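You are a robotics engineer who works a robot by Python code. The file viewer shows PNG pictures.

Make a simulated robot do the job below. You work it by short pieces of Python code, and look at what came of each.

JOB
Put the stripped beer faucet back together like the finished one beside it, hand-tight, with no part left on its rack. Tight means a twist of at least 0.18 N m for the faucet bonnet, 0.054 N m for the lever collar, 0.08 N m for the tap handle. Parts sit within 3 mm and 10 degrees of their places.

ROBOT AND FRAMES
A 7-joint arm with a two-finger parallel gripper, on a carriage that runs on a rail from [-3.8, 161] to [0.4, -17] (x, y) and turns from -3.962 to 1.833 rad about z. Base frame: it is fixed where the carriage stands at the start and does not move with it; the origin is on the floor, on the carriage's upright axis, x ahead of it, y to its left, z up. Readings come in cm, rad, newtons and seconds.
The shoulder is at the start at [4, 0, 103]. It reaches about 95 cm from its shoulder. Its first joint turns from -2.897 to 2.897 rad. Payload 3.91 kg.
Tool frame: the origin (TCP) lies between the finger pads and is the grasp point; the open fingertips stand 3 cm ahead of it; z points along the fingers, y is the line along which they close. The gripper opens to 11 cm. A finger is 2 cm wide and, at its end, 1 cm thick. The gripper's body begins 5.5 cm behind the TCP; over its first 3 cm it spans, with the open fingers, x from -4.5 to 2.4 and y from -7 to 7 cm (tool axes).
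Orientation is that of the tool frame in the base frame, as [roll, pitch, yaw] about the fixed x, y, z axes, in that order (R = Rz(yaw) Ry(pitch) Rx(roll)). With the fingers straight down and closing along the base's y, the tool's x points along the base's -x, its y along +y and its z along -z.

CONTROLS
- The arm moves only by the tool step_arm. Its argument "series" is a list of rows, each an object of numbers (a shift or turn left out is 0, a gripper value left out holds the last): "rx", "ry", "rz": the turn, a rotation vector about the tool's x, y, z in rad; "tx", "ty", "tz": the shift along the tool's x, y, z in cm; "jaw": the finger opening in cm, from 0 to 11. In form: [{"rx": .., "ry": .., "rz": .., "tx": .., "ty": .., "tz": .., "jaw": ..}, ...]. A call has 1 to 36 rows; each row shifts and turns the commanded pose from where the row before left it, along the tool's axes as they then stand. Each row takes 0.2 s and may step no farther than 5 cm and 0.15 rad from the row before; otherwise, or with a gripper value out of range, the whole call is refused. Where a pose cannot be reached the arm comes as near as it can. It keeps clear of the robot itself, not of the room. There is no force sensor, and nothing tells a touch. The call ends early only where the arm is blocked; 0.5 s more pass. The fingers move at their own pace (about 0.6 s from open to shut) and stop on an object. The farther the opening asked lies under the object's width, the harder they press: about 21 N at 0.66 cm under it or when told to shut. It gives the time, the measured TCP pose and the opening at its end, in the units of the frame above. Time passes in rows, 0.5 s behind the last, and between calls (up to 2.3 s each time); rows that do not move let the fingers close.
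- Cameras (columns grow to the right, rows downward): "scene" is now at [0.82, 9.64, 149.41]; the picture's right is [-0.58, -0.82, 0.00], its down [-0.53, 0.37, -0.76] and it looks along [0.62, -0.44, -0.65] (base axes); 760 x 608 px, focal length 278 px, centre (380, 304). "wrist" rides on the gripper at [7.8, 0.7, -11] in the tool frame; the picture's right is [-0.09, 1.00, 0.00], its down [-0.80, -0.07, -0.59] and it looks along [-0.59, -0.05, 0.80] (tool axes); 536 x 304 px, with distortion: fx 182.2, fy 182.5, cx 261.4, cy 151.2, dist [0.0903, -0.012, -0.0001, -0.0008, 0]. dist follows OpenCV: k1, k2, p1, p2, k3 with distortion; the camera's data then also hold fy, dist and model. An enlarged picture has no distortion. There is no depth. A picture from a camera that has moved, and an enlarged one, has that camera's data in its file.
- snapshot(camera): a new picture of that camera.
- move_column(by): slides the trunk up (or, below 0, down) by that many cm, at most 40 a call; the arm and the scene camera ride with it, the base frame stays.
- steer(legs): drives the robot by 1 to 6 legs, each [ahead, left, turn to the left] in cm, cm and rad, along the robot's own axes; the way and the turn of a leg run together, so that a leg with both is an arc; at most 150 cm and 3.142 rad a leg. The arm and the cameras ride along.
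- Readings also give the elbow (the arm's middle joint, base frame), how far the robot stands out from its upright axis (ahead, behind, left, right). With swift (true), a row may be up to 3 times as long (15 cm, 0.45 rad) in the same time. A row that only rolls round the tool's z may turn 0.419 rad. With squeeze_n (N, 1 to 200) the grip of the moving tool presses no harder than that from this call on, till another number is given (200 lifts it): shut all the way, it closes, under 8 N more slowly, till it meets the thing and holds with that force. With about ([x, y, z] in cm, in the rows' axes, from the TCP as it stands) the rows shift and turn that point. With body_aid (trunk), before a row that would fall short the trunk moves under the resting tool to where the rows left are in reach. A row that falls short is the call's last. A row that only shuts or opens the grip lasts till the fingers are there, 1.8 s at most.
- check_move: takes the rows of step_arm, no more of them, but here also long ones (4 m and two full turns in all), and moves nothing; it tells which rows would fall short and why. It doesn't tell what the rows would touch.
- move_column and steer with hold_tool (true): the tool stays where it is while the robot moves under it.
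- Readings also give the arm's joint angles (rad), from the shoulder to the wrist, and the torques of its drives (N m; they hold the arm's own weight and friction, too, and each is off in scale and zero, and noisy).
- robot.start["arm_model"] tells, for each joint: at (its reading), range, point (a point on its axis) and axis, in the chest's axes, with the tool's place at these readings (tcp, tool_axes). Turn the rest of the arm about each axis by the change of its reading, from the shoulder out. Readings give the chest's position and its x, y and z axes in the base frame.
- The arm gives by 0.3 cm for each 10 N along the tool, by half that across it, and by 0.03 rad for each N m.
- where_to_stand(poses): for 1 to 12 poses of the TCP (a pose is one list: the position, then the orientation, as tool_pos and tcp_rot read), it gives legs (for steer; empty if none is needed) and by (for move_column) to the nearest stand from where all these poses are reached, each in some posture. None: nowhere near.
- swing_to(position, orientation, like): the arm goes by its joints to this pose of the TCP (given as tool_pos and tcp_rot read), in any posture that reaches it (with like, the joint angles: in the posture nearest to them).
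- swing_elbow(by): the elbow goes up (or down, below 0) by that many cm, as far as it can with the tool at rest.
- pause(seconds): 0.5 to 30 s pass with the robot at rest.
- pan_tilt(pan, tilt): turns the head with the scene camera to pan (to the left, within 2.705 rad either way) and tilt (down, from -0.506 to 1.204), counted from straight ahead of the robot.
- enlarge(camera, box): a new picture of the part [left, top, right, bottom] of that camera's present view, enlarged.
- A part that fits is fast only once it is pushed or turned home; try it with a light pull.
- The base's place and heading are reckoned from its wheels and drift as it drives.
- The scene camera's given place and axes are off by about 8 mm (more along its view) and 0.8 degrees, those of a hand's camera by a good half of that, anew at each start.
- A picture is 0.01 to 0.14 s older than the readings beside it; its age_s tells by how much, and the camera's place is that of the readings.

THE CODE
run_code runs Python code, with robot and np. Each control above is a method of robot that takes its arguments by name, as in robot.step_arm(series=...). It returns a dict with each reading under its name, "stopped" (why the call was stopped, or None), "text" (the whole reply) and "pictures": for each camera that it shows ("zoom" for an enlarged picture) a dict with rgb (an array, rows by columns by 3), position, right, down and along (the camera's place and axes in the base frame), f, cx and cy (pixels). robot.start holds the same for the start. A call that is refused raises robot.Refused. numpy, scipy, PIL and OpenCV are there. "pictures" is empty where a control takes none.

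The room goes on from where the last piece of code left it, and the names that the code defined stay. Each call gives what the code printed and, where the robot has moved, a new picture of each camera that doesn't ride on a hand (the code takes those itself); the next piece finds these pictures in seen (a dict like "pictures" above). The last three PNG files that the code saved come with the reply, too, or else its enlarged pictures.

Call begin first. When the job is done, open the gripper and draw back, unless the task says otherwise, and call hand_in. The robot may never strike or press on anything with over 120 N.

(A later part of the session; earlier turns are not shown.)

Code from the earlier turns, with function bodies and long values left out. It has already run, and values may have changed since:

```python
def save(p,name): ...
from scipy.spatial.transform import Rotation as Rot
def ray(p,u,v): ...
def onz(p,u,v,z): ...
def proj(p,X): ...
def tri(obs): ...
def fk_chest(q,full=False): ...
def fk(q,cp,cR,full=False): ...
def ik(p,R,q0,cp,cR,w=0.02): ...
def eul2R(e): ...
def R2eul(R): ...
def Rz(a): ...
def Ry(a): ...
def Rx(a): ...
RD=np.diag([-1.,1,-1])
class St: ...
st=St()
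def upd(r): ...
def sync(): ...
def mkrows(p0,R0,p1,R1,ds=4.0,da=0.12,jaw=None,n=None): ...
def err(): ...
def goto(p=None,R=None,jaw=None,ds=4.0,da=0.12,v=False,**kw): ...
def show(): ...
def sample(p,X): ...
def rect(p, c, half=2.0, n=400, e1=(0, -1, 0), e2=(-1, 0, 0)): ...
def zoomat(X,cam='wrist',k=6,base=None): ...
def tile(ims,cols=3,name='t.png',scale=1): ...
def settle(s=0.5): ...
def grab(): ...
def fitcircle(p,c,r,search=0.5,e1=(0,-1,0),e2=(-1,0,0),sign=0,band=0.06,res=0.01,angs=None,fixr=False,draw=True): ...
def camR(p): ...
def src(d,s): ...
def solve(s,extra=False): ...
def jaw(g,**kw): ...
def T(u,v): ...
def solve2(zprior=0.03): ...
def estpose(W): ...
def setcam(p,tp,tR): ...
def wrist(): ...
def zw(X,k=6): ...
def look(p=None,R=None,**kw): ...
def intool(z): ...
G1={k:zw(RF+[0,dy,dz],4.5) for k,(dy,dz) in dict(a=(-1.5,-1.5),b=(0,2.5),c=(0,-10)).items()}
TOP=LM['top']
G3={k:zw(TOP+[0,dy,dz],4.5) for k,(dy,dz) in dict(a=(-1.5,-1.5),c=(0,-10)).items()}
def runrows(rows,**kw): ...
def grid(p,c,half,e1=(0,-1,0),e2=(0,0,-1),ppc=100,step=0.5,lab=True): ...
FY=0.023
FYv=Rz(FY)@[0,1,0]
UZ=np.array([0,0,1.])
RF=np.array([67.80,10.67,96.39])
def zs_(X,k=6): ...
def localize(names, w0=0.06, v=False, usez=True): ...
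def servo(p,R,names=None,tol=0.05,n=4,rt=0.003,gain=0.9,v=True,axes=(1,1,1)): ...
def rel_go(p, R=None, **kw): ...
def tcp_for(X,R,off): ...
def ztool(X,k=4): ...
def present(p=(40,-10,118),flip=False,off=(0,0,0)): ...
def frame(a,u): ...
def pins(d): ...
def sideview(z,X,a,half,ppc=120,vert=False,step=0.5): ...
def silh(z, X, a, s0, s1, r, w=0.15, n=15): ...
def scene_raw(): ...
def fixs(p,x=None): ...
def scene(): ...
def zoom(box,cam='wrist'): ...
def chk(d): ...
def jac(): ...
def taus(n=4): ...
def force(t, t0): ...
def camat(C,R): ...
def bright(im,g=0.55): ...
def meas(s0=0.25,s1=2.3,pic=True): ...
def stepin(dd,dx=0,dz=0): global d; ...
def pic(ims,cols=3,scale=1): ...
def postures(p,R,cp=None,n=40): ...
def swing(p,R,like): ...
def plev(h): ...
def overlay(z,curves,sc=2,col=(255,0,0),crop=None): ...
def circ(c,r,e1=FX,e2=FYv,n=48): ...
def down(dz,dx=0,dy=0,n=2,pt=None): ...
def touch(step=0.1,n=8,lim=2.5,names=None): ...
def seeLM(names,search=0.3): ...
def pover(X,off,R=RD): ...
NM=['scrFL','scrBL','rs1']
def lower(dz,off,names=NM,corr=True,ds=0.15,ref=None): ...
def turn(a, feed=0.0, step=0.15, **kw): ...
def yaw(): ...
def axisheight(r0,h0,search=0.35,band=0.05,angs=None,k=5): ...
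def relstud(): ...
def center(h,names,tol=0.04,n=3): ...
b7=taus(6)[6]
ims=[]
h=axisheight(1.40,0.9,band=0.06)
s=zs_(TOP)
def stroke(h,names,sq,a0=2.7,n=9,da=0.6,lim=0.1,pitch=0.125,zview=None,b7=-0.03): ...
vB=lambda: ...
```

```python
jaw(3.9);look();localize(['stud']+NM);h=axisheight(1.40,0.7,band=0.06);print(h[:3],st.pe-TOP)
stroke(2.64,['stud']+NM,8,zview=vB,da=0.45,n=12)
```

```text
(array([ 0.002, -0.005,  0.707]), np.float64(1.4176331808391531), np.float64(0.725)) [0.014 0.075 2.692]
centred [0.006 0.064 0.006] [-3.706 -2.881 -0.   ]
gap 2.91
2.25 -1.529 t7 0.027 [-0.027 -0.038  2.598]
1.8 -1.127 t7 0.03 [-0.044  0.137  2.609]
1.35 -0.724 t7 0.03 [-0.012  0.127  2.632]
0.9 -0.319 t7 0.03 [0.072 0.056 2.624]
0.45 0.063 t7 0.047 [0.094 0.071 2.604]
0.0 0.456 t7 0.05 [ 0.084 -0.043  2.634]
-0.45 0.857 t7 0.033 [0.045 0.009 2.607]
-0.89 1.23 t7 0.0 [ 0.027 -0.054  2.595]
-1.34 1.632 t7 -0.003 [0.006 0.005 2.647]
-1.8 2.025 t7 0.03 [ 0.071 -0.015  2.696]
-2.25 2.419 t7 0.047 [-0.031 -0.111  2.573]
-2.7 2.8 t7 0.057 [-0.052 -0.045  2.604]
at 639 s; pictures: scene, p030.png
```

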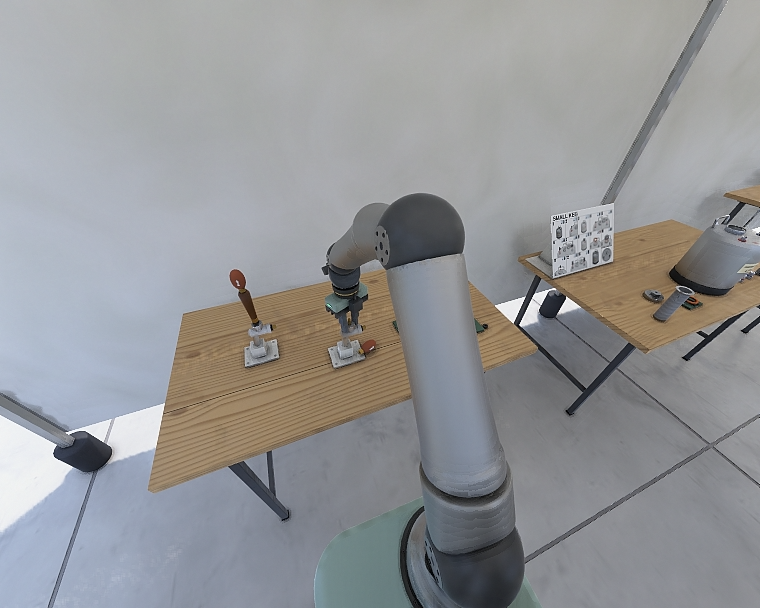

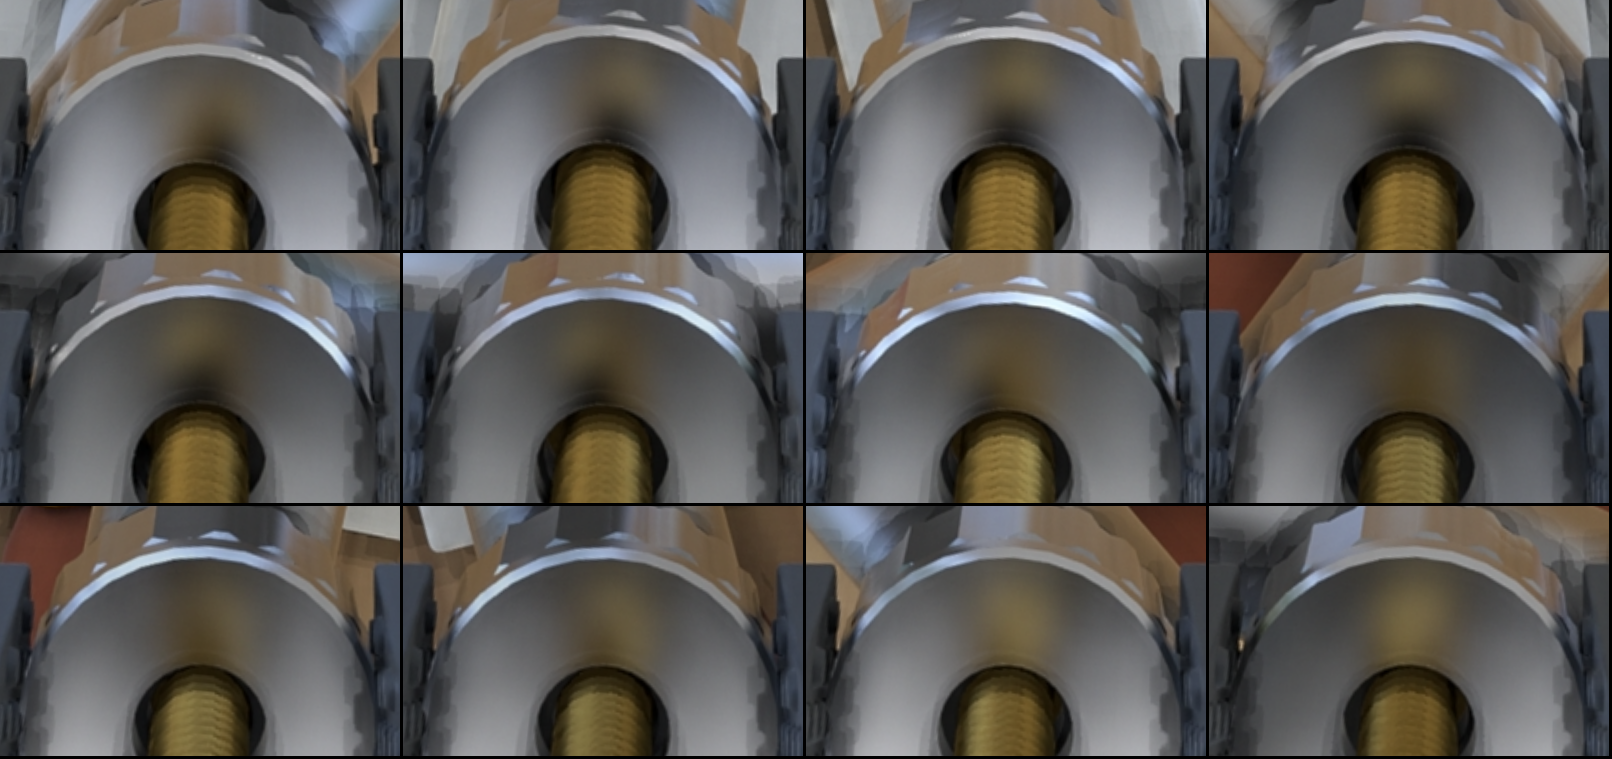

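```python
jaw(3.9);look();localize(['stud']+NM);h=axisheight(1.40,0.62,band=0.06);print(h[:3],st.pe-TOP)
turn(-2.7,step=0.4);look();localize(['stud']+NM);h=axisheight(1.40,0.62,band=0.06);print(h[:3],st.pe-TOP)
pic([grid(G1['a'],RF,(2,2),-FYv,-UZ,220,0.1*2.5),grid(G3['a'],TOP,(2,2),-FYv,-UZ,220,0.25)],2)
print(G1['a']['position'],G3['a']['position'])
```

```text
(array([ 0.001, -0.001,  0.611]), np.float64(1.4166884378927225), np.float64(0.7166666666666667)) [-0.105 -0.003  2.624]
(array([-0.   , -0.001,  0.633]), np.float64(1.4195487712578585), np.float64(0.8166666666666667)) [-0.119  0.028  2.72 ]
[43.832 10.555 99.376] [ 35.757 -11.702  99.232]
at 642 s; pictures: scene, p031.png
```

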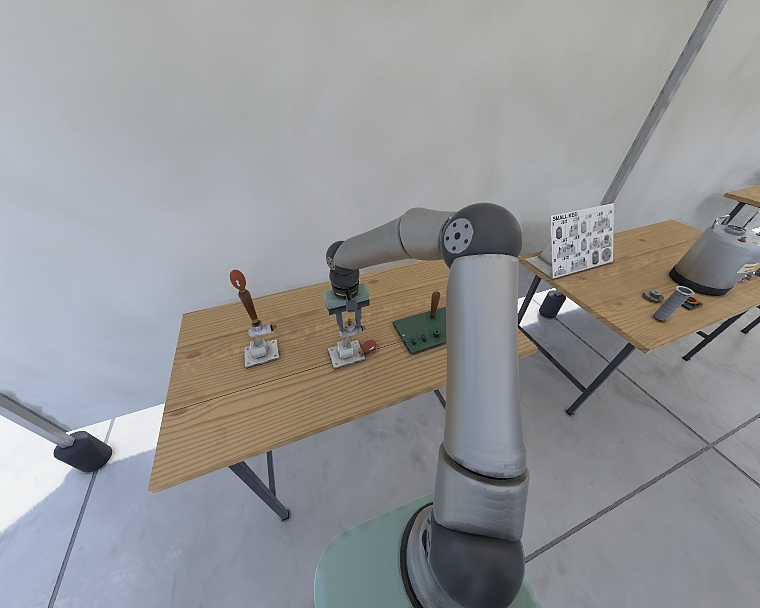

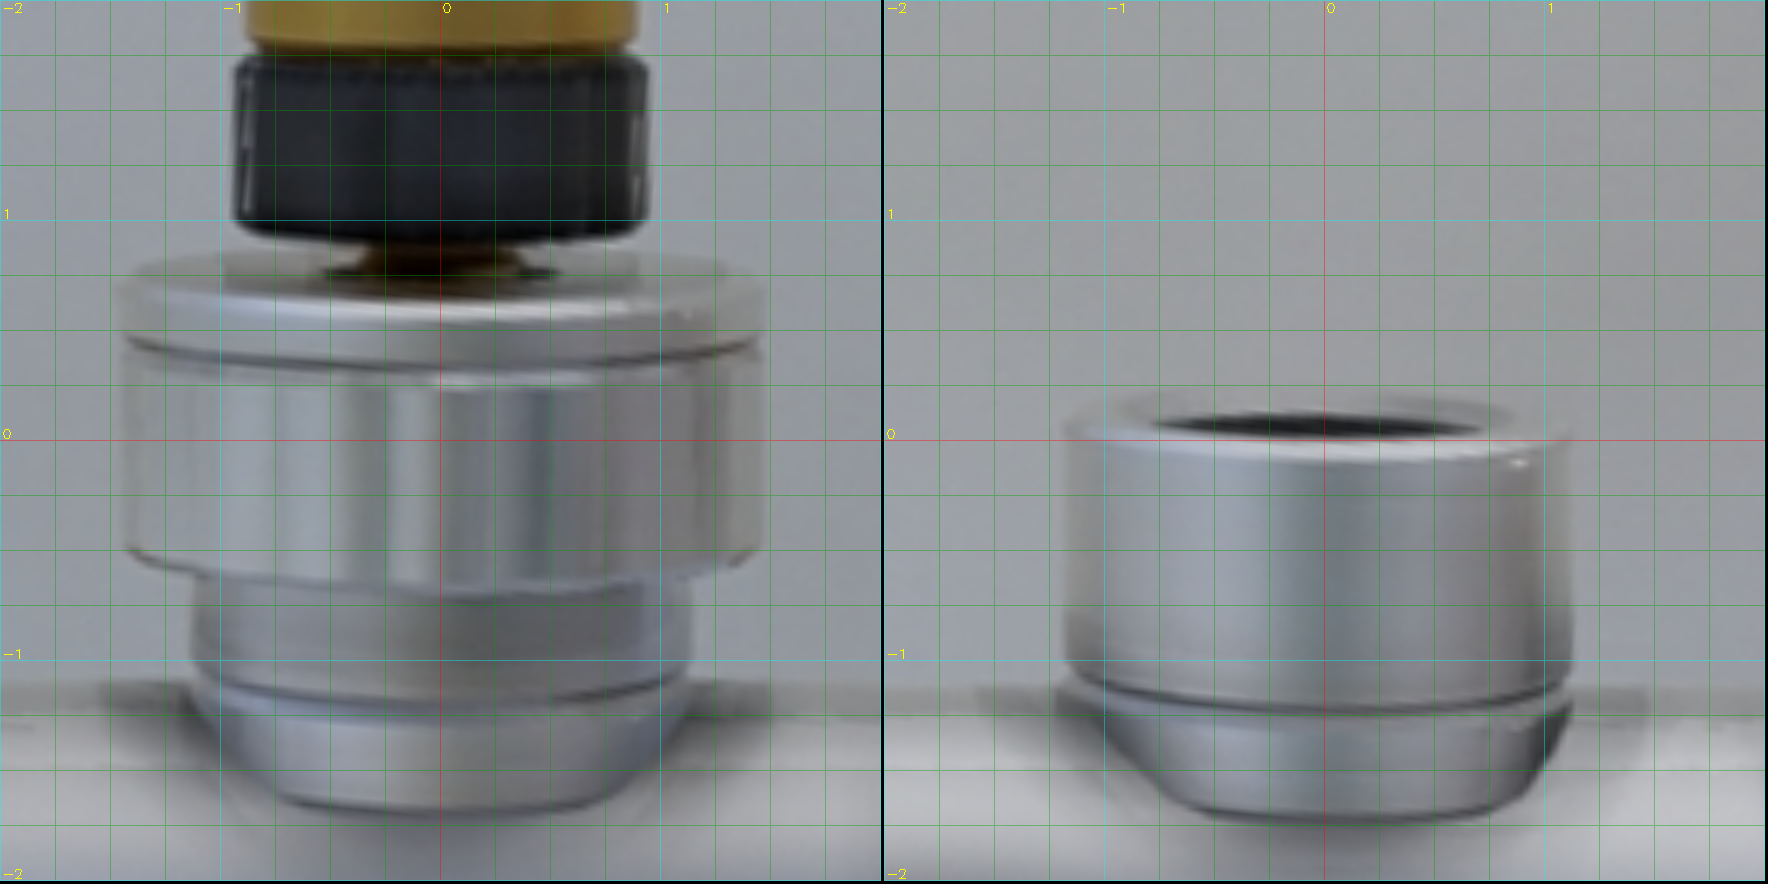

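```python
stroke(2.6,['stud']+NM,8,zview=vB,da=0.45,n=12)
```

```text
centred [-0.037  0.03   0.03 ] [-2.083  3.251  0.   ]
gap 2.9
2.25 -1.529 t7 0.017 [-0.032  0.037  2.645]
1.8 -1.122 t7 -0.02 [-0.032 -0.034  2.567]
1.35 -0.717 t7 -0.037 [0.037 0.001 2.549]
0.9 -0.321 t7 0.067 [ 0.057 -0.     2.686]
0.45 0.075 t7 0.017 [0.001 0.012 2.702]
0.0 0.457 t7 0.037 [-0.017  0.016  2.714]
-0.45 0.853 t7 0.08 [ 0.066 -0.056  2.796]
-0.9 1.248 t7 -0.06 [0.002 0.025 2.887]
-1.35 1.648 t7 0.017 [0.071 0.051 2.782]
-1.8 2.026 t7 -0.017 [ 0.09  -0.05   2.707]
-2.25 2.409 t7 0.047 [0.123 0.029 2.847]
-2.69 2.805 t7 0.017 [-0.018  0.011  2.72 ]
at 679 s; pictures: scene, p032.png
```

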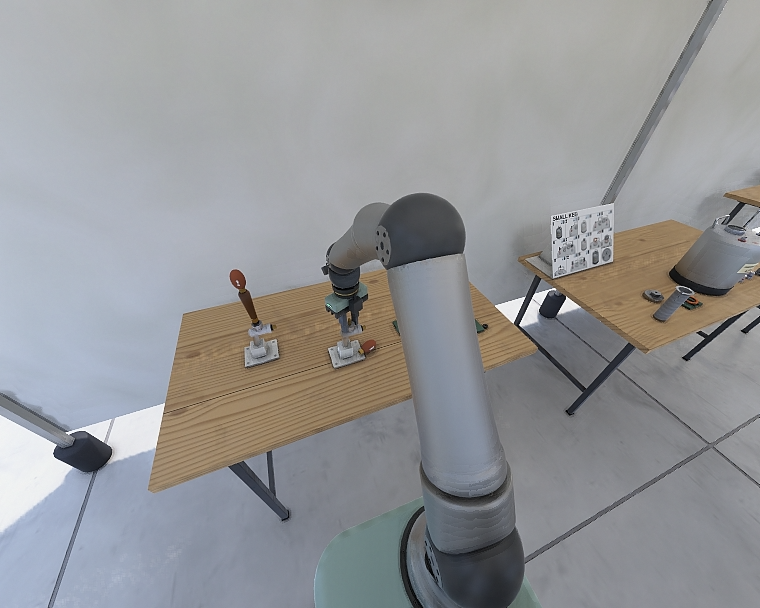

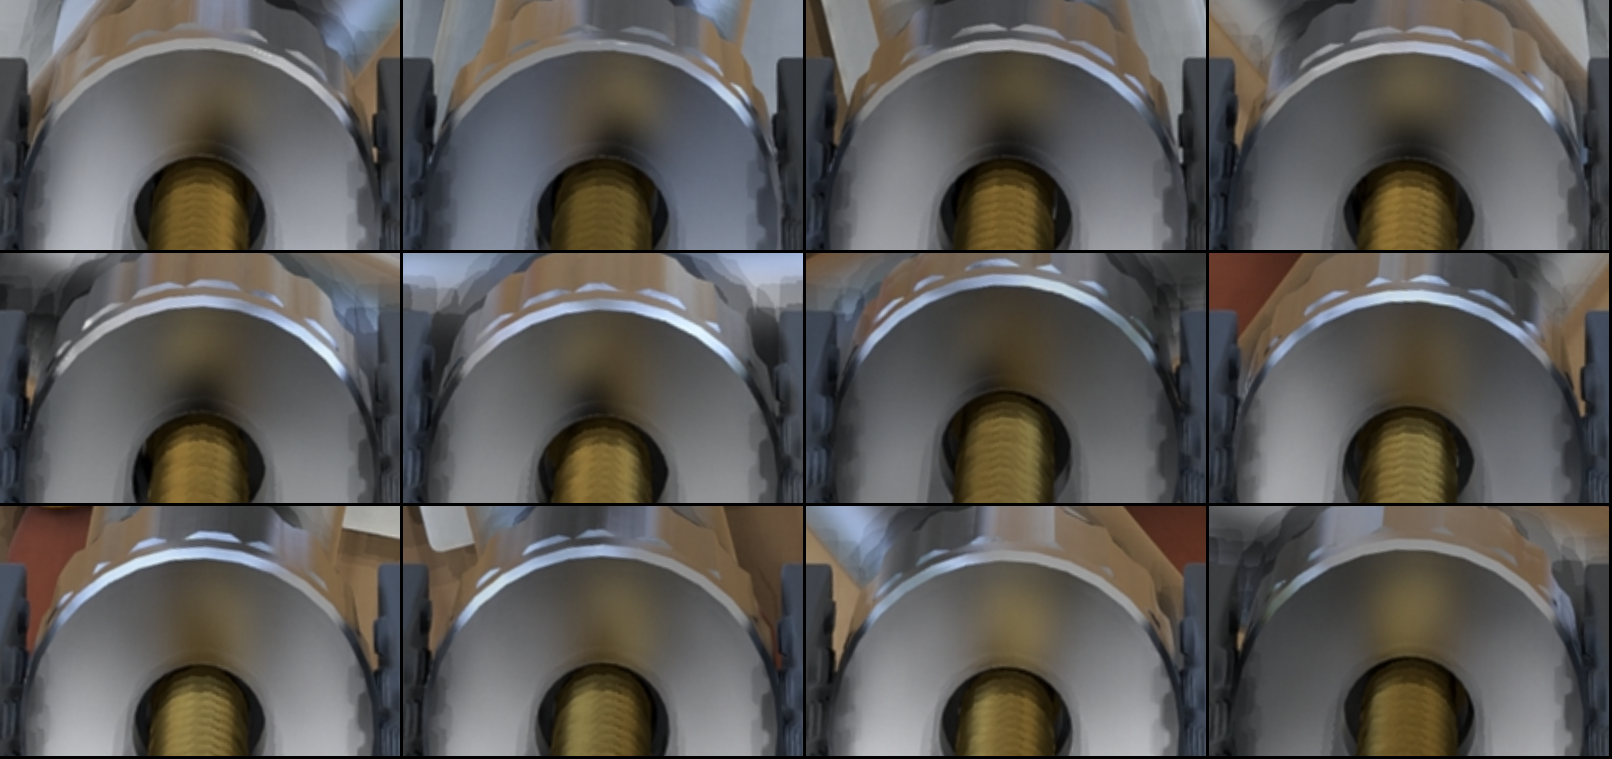

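```python
print(st.r['chest position'],st.r['trunk travel left (down, up)'])
jaw(3.9);look();localize(['stud']+NM,v=True);h=axisheight(1.40,0.62,band=0.06);print(h[:3],st.pe-TOP)
turn(-2.7,step=0.4);look();localize(['stud']+NM,v=True);h=axisheight(1.40,0.62,band=0.06);print(h[:3],st.pe-TOP)
z=zw(TOP+[0,0,0.8],6)
def unwrap(z,r,h0,h1,a0,a1,c=None,ppc=250):
    c=TOP if c is None else c
    a=np.linspace(a0,a1,int(abs(a1-a0)*r*ppc));hh=np.linspace(h1,h0,int((h1-h0)*ppc))
    X=c+np.stack([r*np.cos(a)[None]+0*hh[:,None],r*np.sin(a)[None]+0*hh[:,None],hh[:,None]+0*a[None]],-1)
    return sample(z,X).clip(0,255).astype(np.uint8)
pic([z],1,2.5);pic([unwrap(z,1.46,-0.9,1.0,np.pi-1.2,np.pi+1.2)],1)
```

```text
[0.46, -16.67, 109.23] [-53.6, 5.4]
loc [-0.024  0.01   0.012] [-0.688  0.277 -0.464] [('stud', np.float64(0.72)), ('scrFL', np.float64(0.69)), ('scrBL', np.float64(0.73)), ('rs1', np.float64(1.0))] [-0.4 -0.3 -0.2  0.2  0.4 -0.2  0.1  0.4]
(array([ 0.002, -0.005,  0.609]), np.float64(1.4160472347997104), np.float64(0.6833333333333333)) [-0.048 -0.006  2.703]
loc [-0.045 -0.044  0.052] [-0.33  -0.975  0.074] [('stud', np.float64(0.93)), ('scrFL', np.float64(0.72)), ('scrBL', np.float64(0.7)), ('rs1', np.float64(1.0))] [ 0.  -1.1 -1.4 -1.   1.5  2.  -0.3  0.1]
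(array([-0.   , -0.001,  0.635]), np.float64(1.4162953875647262), np.float64(0.8666666666666667)) [-0.113 -0.031  2.666]
at 683 s; pictures: scene, p033.png, p034.png
```

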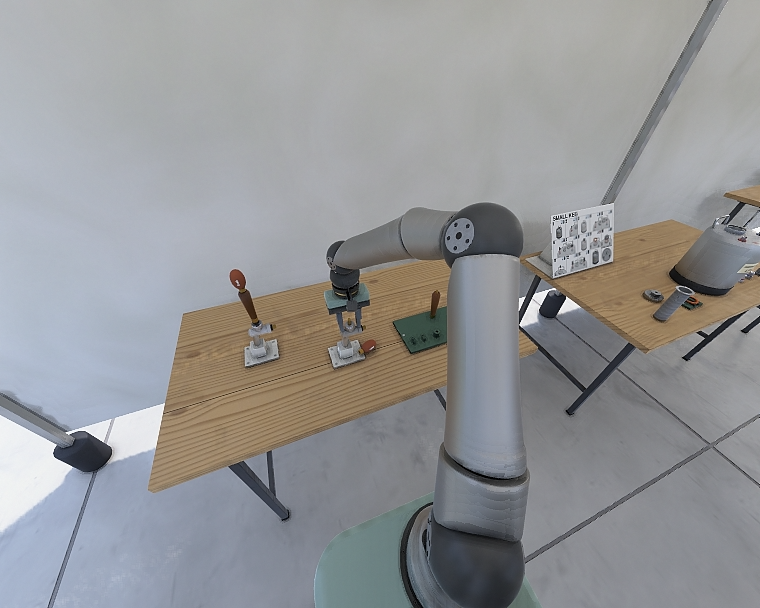

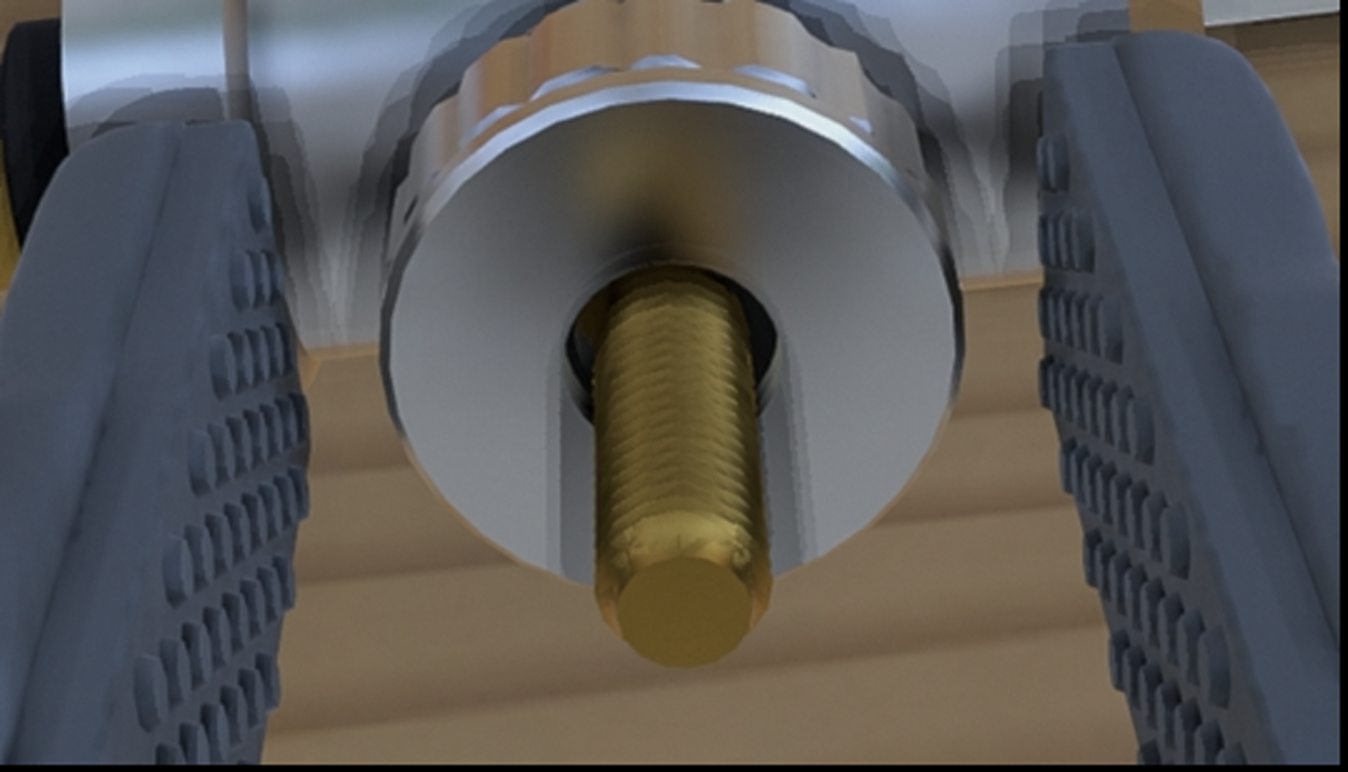

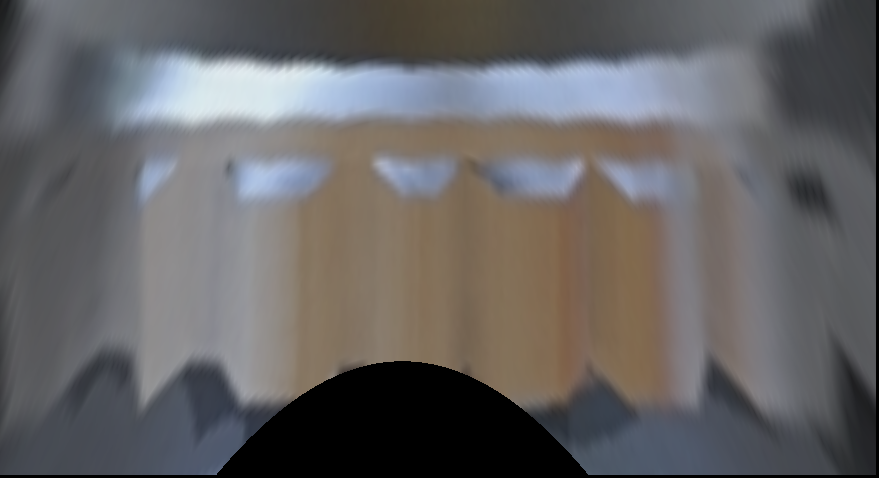

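```python
def knurl():
    z=zw(TOP+[0,0,0.2]+0.8*st.Re[:,0],6);y=np.arctan2(st.Re[1,0],st.Re[0,0])
    return z
ims=[vB()]
center(2.62,['stud']+NM);k0=knurl()
print(jaw(0,squeeze_n=8));look()
for i in range(5):
    turn(0.09);t=st.tau[6];tt=taus(4);wrist();localize(['stud']+NM);print(round(yaw(),3),st.q[6],t,tt[6]);ims.append(vB())
    if i==0:U=[unwrap(k0,1.46,-0.2,0.5,np.pi-1.2,np.pi+1.0)]
    U.append(unwrap(knurl(),1.46,-0.2,0.5,np.pi-1.2,np.pi+1.0))
pic(U,1);pic(ims,3)
```

```text
centred [-0.007 -0.036  0.002] [-2.912  1.071  0.   ]
2.83
-0.09 0.538 0.14 0.0175
-0.179 0.618 0.03 -0.007500000000000001
-0.271 0.695 0.08 -0.025
-0.359 0.77 0.08 -0.07500000000000001
-0.445 0.843 0.08 -0.009999999999999998
at 701 s; pictures: scene, p035.png, p036.png
```

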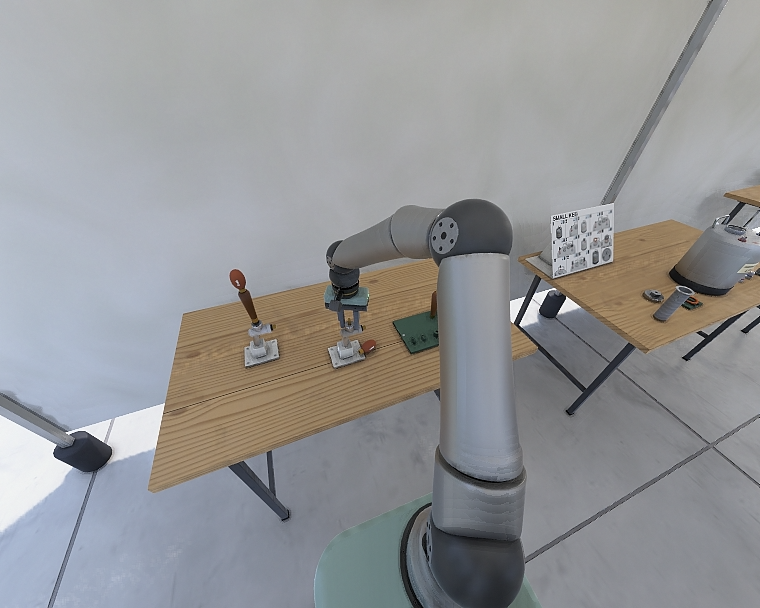

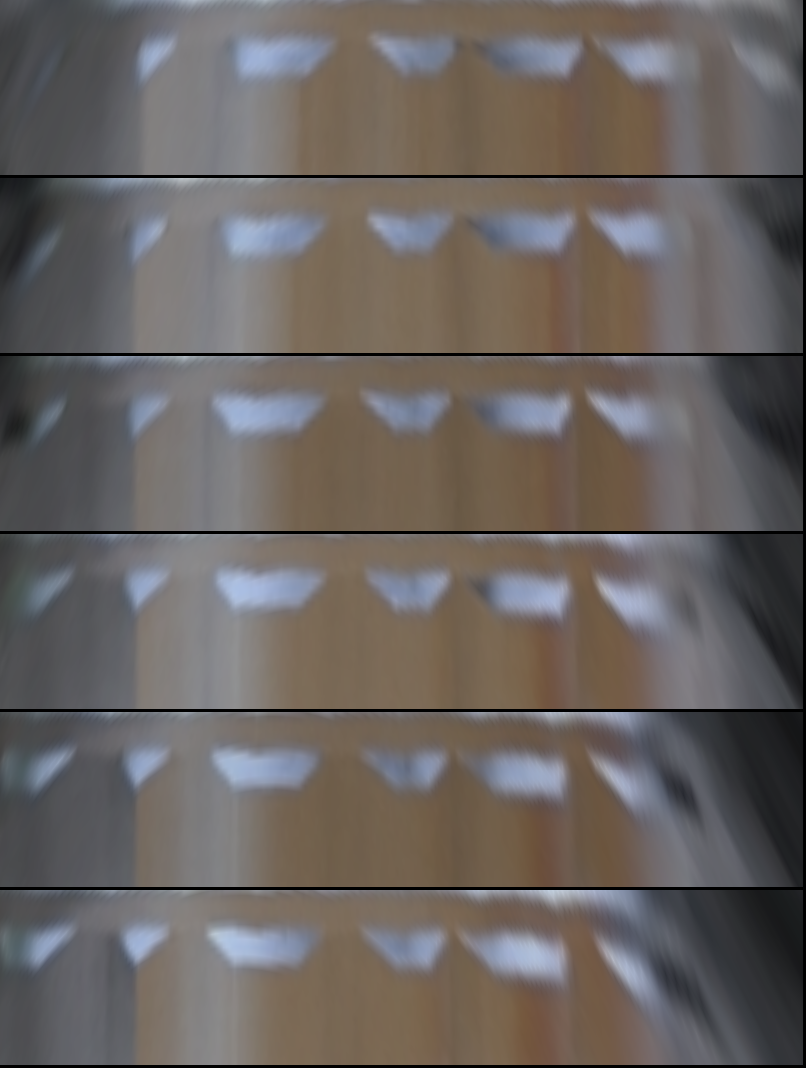

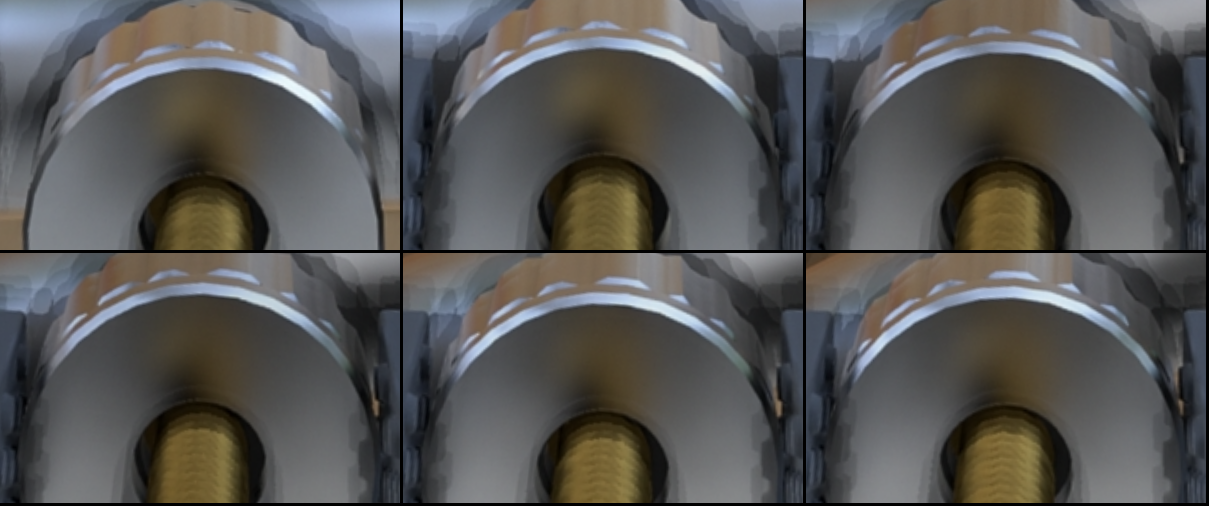

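```python
def knprof(z,a0=np.pi-0.9,a1=np.pi+0.5):
    u=unwrap(z,1.46,0.22,0.32,a0,a1).astype(float);return (u[...,2]-u[...,0]).mean(0)
def knshift(p0,p1,m=60,ppr=365):
    c=[np.corrcoef(p0[m:-m],p1[m+s:len(p1)-m+s])[0,1] for s in range(-m,m)];i=int(np.argmax(c));return -(i-m)/ppr,round(c[i],2)
jaw(3.9);turn(-0.75,step=0.4);center(2.62,['stud']+NM);b7=taus(8)[6];print('bias',b7)
k0=knurl();p0=knprof(k0);U=[unwrap(k0,1.46,0,0.5,np.pi-1.2,np.pi+1.0)]
print(jaw(0,squeeze_n=14))
for i in range(7):
    turn(0.06);t=st.tau[6];ta=[];
    for j in range(2):settle();ta.append(st.tau[6])
    wrist();localize(['stud']+NM);k=knurl();print(round(yaw(),3),'t7',round(t-b7,2),np.round(np.array(ta)-b7,2),'bonnet turned',knshift(p0,knprof(k)),err()[1][2].round(4));U.append(unwrap(k,1.46,0,0.5,np.pi-1.2,np.pi+1.0))
    if t-b7>0.4:break
pic(U,1)
```

```text
centred [-0.     0.003  0.034] [-1.001 -0.507 -0.   ]
bias -0.022500000000000003
2.91
0.245 t7 0.1 [0.03 0.1 ] bonnet turned (0.010958904109589041, np.float64(0.99)) 0.0108
0.185 t7 0.11 [0.11 0.07] bonnet turned (0.024657534246575342, np.float64(0.97)) 0.0108
0.124 t7 0.06 [-0.07 -0.04] bonnet turned (0.0273972602739726, np.float64(0.99)) 0.0098
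0.064 t7 0.08 [0.08 0.02] bonnet turned (0.030136986301369864, np.float64(0.98)) 0.0098
0.003 t7 -0.01 [0.08 0.04] bonnet turned (0.0273972602739726, np.float64(0.96)) 0.0088
-0.059 t7 0.08 [0.1  0.09] bonnet turned (0.03287671232876712, np.float64(0.96)) 0.0076
-0.116 t7 0.14 [0.08 0.11] bonnet turned (0.052054794520547946, np.float64(0.94)) 0.0106
at 721 s; pictures: scene, p037.png
```

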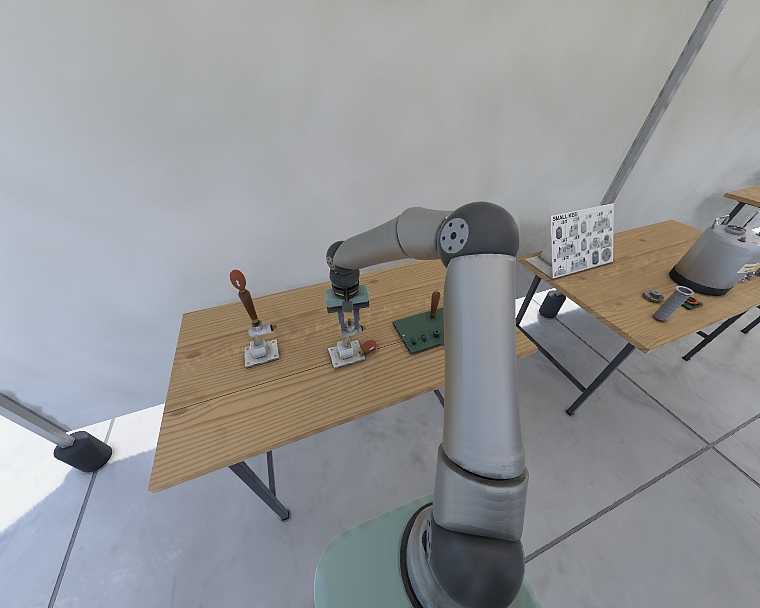

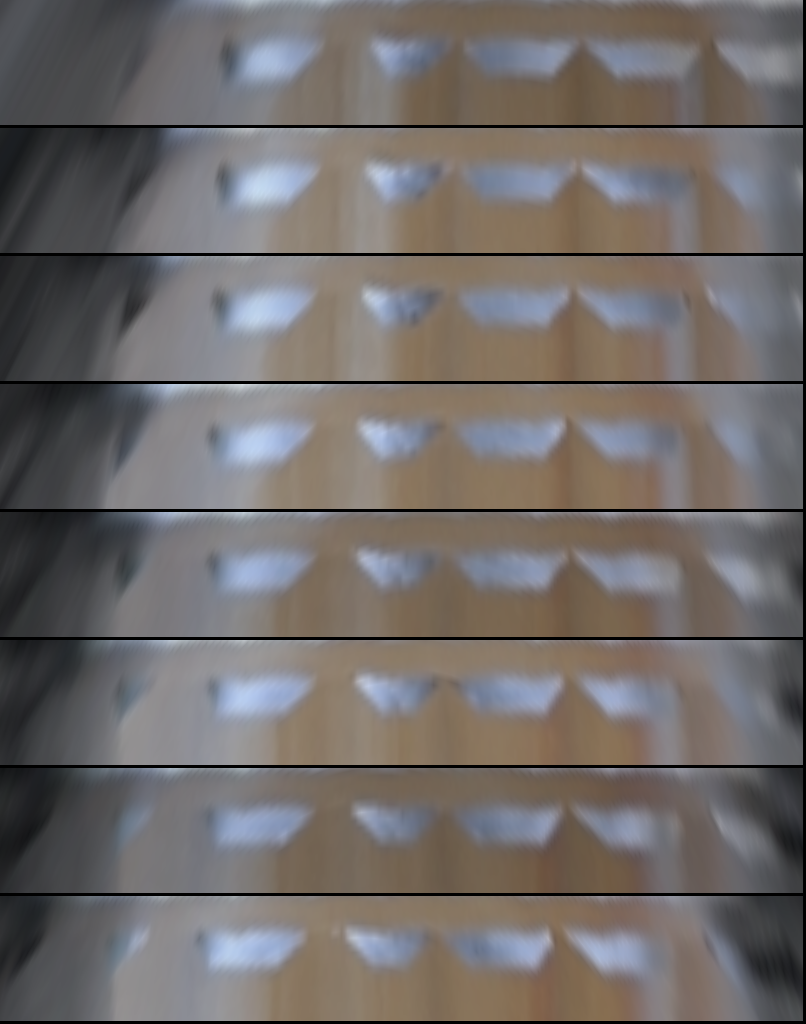

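```python
jaw(3.9);turn(-0.1);center(2.62,['stud']+NM);t0=taus(4)
print(jaw(0,squeeze_n=14));print(force(taus(2),t0))
for i in range(7):
    goto(st.pc+[0,0,0.12],ds=0.12);f1=force(st.tau,t0);f=force(taus(2),t0);wrist();localize(['stud']+NM);print(round(0.12*(i+1),2),st.pe-TOP,f1,f,st.gap)
goto(st.pc-[0,0,0.3],ds=0.15);jaw(3.9)
```

```text
centred [ 0.01   0.003 -0.035] [-3.409 -0.963 -0.   ]
2.86
[-0.226 -0.044  0.223]
0.12 [ 0.011 -0.009  2.592] [ 3.149 -0.934  5.893] [ 2.738 -1.089  4.792] 2.85
0.24 [0.006 0.001 2.598] [ 2.586 -1.513  7.345] [ 2.446 -1.649  7.118] 2.85
0.36 [ 0.035 -0.001  2.7  ] [ 2.37  -1.57   9.369] [ 2.214 -1.667  8.513] 2.88
0.48 [0.028 0.01  2.826] [ 1.128 -0.716  6.486] [ 0.696 -0.455  7.459] 2.85
0.6 [0.054 0.    2.921] [ 0.251 -0.112  8.485] [0.745 0.01  7.942] 2.83
0.72 [0.058 0.005 3.004] [0.759 0.015 8.08 ] [ 0.837 -0.058  7.087] 2.85
0.84 [ 0.058 -0.002  3.008] [-0.299 -1.778  9.448] [-0.174 -2.645  9.077] 2.85
at 738 s; pictures: scene, 2242_zoom.png, 2243_zoom.png, 2244_zoom.png
```

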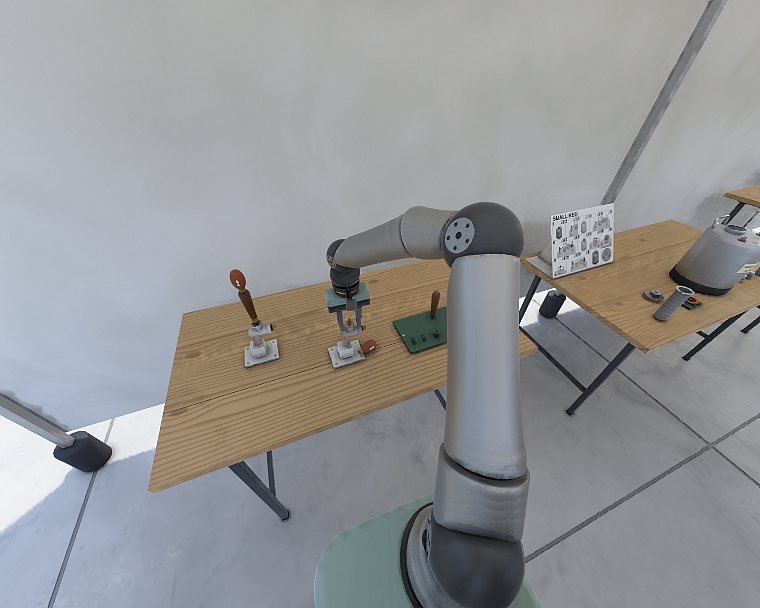

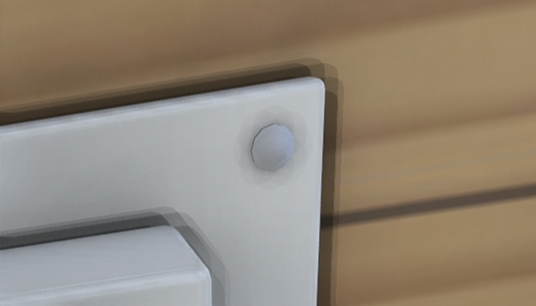

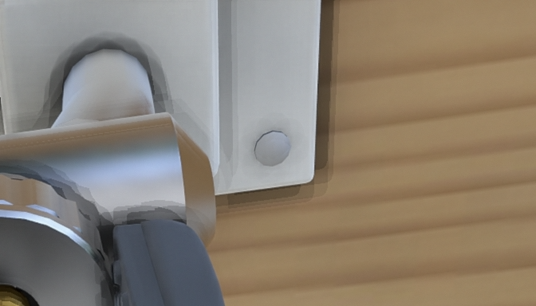

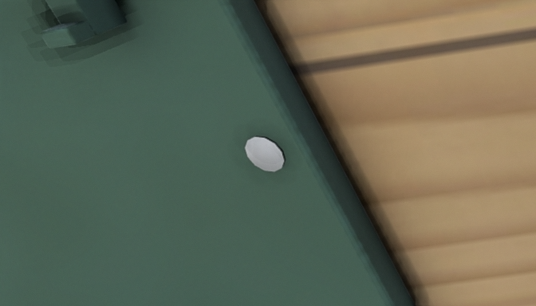

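```python
turn(-0.45,step=0.4);center(2.60,['stud']+NM);b7=taus(8)[6];print('bias',b7)
k0=knurl();p0=knprof(k0)
print(jaw(0,squeeze_n=200));settle();print(st.gap,st.tau)
for i in range(16):
    turn(0.05);t=st.tau[6];g=st.gap;ta=[];
    for j in range(2):settle();ta.append(st.tau[6])
    s=''
    if i%2==1:
        wrist();localize(['stud']+NM);k=knurl();s=knshift(p0,knprof(k),100)
    print(round(yaw(),3),'gap',g,'t7',round(t-b7,2),np.round(np.array(ta)-b7,2),'turned',s)
    if np.mean(ta+[t])-b7>0.36:break
```

```text
centred [-0.003 -0.025 -0.044] [-2.742  4.618  0.   ]
bias -0.01625
2.81
2.81 [ -0.16 -19.95   4.54  -5.53  -0.3    0.06   0.05]
0.385 gap 2.81 t7 0.19 [0.11 0.02] turned 
0.336 gap 2.81 t7 0.23 [0.09 0.04] turned (0.10136986301369863, np.float64(0.99))
0.286 gap 2.81 t7 0.04 [0.02 0.11] turned 
0.235 gap 2.81 t7 0.22 [0.09 0.08] turned (0.19726027397260273, np.float64(0.97))
0.182 gap 2.82 t7 0.24 [0.08 0.09] turned 
0.135 gap 2.81 t7 0.21 [0.02 0.04] turned (0.273972602739726, np.float64(0.72))
0.087 gap 2.84 t7 0.28 [0.03 0.08] turned 
0.038 gap 2.82 t7 0.26 [0.12 0.09] turned (-0.27123287671232876, np.float64(0.75))
-0.014 gap 2.82 t7 0.27 [0.09 0.03] turned 
-0.063 gap 2.82 t7 0.29 [0.11 0.09] turned (-0.1726027397260274, np.float64(0.77))
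-0.112 gap 2.82 t7 0.29 [0.05 0.13] turned 
-0.165 gap 2.88 t7 0.19 [0.17 0.07] turned (-0.1095890410958904, np.float64(0.76))
-0.219 gap 2.85 t7 0.26 [0.16 0.1 ] turned 
-0.265 gap 2.88 t7 0.2 [0.08 0.12] turned (-0.07123287671232877, np.float64(0.75))
-0.315 gap 2.88 t7 0.2 [0.17 0.11] turned 
-0.362 gap 2.91 t7 0.17 [0.15 0.11] turned (-0.04657534246575343, np.float64(0.78))
at 772 s; pictures: scene, 2380_zoom.png, 2381_zoom.png, 2382_zoom.png
```

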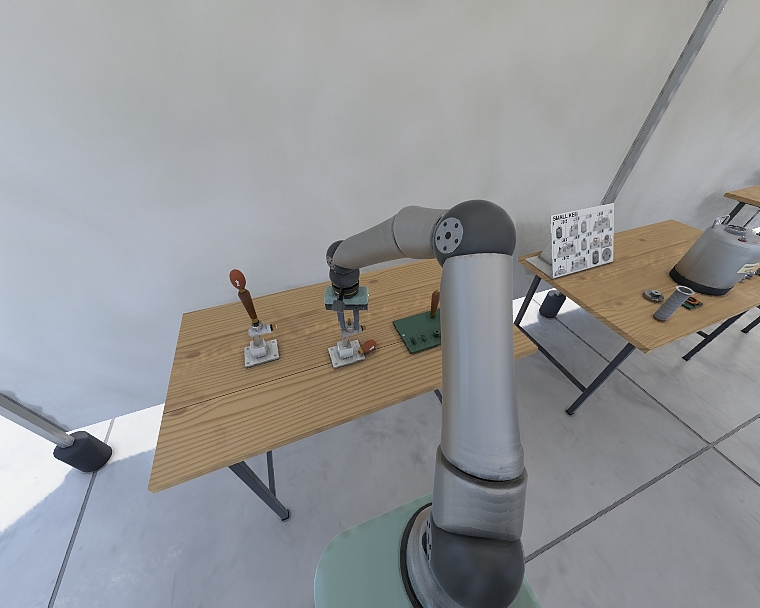

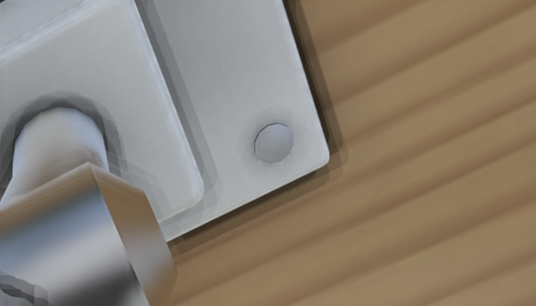

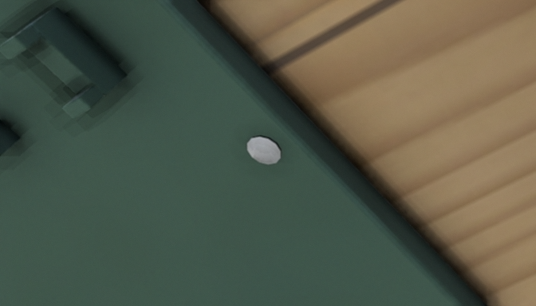

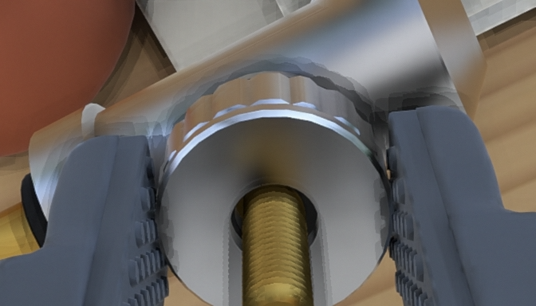

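```python
jaw(3.9);turn(-0.9,step=0.4);settle()
A=[]
for i in range(14):
    turn(0.05);t=st.tau[6];ta=[]
    for j in range(2):settle();ta.append(st.tau[6])
    A.append([t]+ta)
A=np.array(A)-b7;print(A.T.round(2),A.mean(0))
A=[]
for i in range(10):
    turn(-0.05);t=st.tau[6];settle();A.append([t,st.tau[6]])
A=np.array(A)-b7;print(A.T.round(2),A.mean(0))
```

```text
[[-0.03  0.01  0.08  0.02 -0.04 -0.03 -0.05  0.01  0.01 -0.   -0.02  0.01  0.01 -0.01]
 [-0.03 -0.04 -0.03  0.02 -0.02 -0.09 -0.02 -0.02 -0.03 -0.03 -0.07 -0.01 -0.01 -0.04]
 [-0.01 -0.02 -0.   -0.04  0.02 -0.   -0.01 -0.02  0.01 -0.   -0.02 -0.   -0.   -0.02]] [-0.006 -0.034 -0.012]
[[-0.05 -0.04 -0.05 -0.05 -0.02 -0.01 -0.04 -0.04 -0.06 -0.07]
 [-0.01 -0.02 -0.01  0.02 -0.   -0.05 -0.   -0.03  0.01  0.01]] [-0.047 -0.012]
at 806 s; pictures: scene
```

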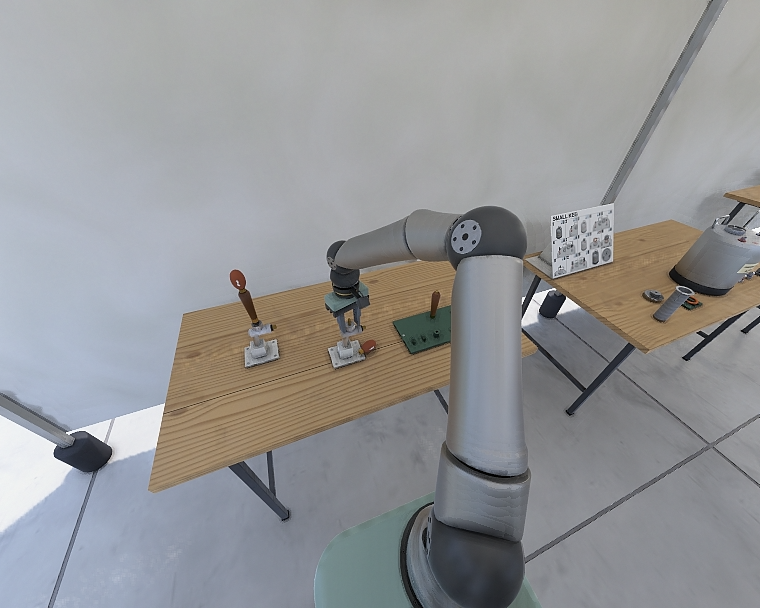

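```python
b7=-0.035
turn(-(0.6-yaw()),step=0.4);center(2.60,['stud']+NM)
k0=knurl();p0=knprof(k0)
print(jaw(0,squeeze_n=200))
for i in range(18):
    turn(0.06);t=st.tau[6];g=st.gap;settle();ta=st.tau[6]
    s=''
    if i%2==1:
        wrist();localize(['stud']+NM);k=knurl();s=knshift(p0,knprof(k),100)
    print(round(yaw(),3),'gap',g,'t7',round(t-b7,2),round(ta-b7,2),'turned',s)
    if t-b7>0.42:break
jaw(3.9);look();localize(['stud']+NM);h=axisheight(1.40,0.62,band=0.06);print(h[:3],st.pe-TOP);pic([zw(TOP+[0,0,1],4)],1,1.5)
```

```text
centred [ 0.033 -0.021  0.029] [-1.339  0.01   0.   ]
2.9
0.545 gap 2.9 t7 0.14 0.12 turned 
0.485 gap 2.89 t7 0.02 0.06 turned (0.01643835616438356, np.float64(0.97))
0.423 gap 2.85 t7 0.06 0.05 turned 
0.366 gap 2.83 t7 0.18 0.06 turned (0.030136986301369864, np.float64(0.86))
0.307 gap 2.81 t7 0.31 0.22 turned 
0.245 gap 2.81 t7 0.3 0.2 turned (0.0958904109589041, np.float64(0.89))
0.185 gap 2.81 t7 0.36 0.16 turned 
0.13 gap 2.83 t7 0.42 0.22 turned (0.2054794520547945, np.float64(0.91))
0.071 gap 2.87 t7 0.31 0.16 turned 
0.011 gap 2.86 t7 0.24 0.2 turned (0.2356164383561644, np.float64(0.88))
-0.053 gap 2.91 t7 0.26 0.2 turned 
-0.114 gap 2.88 t7 0.24 0.12 turned (0.26575342465753427, np.float64(0.85))
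-0.177 gap 2.93 t7 0.24 0.06 turned 
-0.23 gap 2.9 t7 0.14 0.11 turned (0.273972602739726, np.float64(0.77))
-0.291 gap 2.86 t7 0.01 0.16 turned 
-0.354 gap 2.85 t7 0.01 -0.06 turned (0.273972602739726, np.float64(0.68))
-0.416 gap 2.82 t7 0.1 0.16 turned 
-0.474 gap 2.81 t7 0.29 0.18 turned (-0.0410958904109589, np.float64(0.64))
(array([-0.001, -0.002,  0.599]), np.float64(1.4157932983427473), np.float64(0.8333333333333334)) [ 0.01  -0.008  2.687]
at 828 s; pictures: scene, p038.png
```

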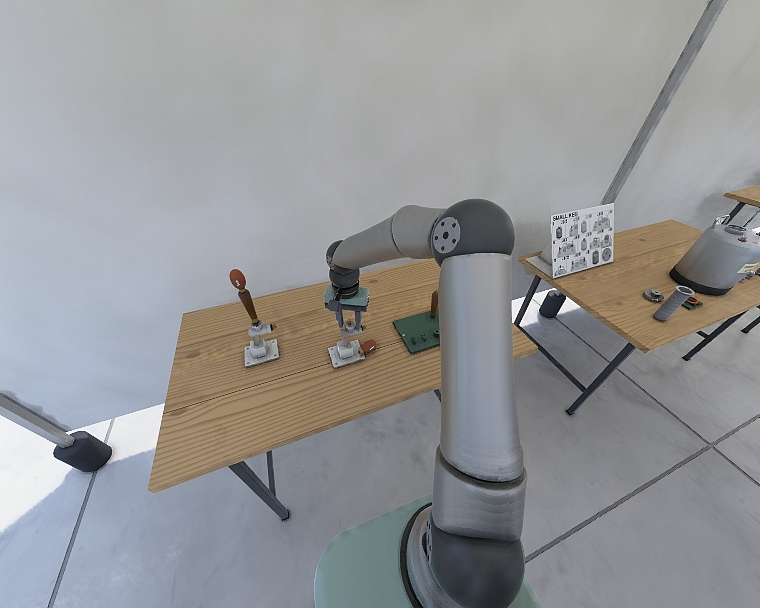

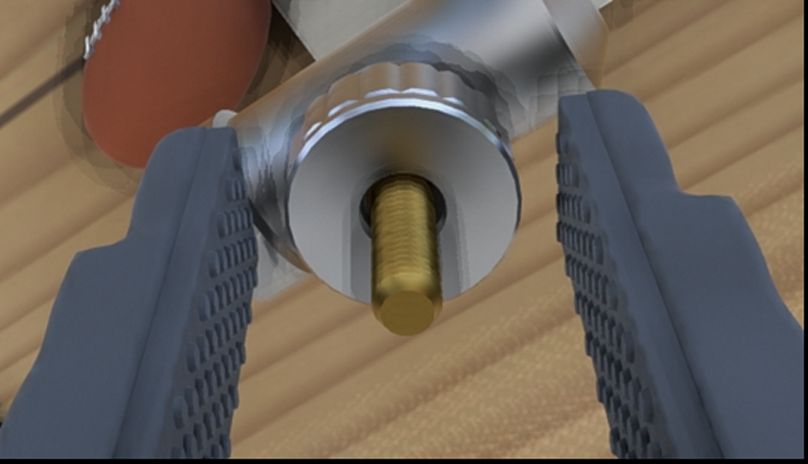

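```python
goto(st.pc+[0,0,6],ds=2)
Rc_=Rz(-np.pi/2+FY)@RD;CO=np.array([53.55,-61.02,84.9])
goto([50,-30,106],Rz(-0.8)@RD,jaw=3.2);goto([50,-55,104],Rc_)
look([53.55,-61.1,94],Rc_);show();localize(['rs2'],v=True)
z1=zw(CO,5)
pre=np.r_[CO[:2],90];rel_go(pre,Rc_,ds=1.3);servo(pre,Rc_,['rs2'],tol=0.08,n=2,rt=0.006)
z2=zw(CO,5);pic([z1,z2,bright(grid(z1,CO,2,ppc=150,e2=(-1,0,0))),bright(grid(z2,CO,2,ppc=150,e2=(-1,0,0)))],2,1.4)
```

```text
p [ 54.22 -61.28  94.7 ] e [ 0.67 -0.18  0.7 ] [-0.003  0.001  0.009] gap 3.21 q [ 0.892  0.967  0.328  1.1   -0.3    1.117  0.967] tau [  0.07 -26.64   2.04  -6.36  -0.02   0.03  -0.01]
loc [ 0.015  0.045 -0.006] [ 0.208 -0.059  0.066] [('rs2', np.float64(1.0))] [ 0.  -0.1]
servo 2 at [ 53.584 -60.966  89.945] err [ 0.034  0.054 -0.055] [-1.02  -0.87   0.793]
at 838 s; pictures: scene, p039.png
```

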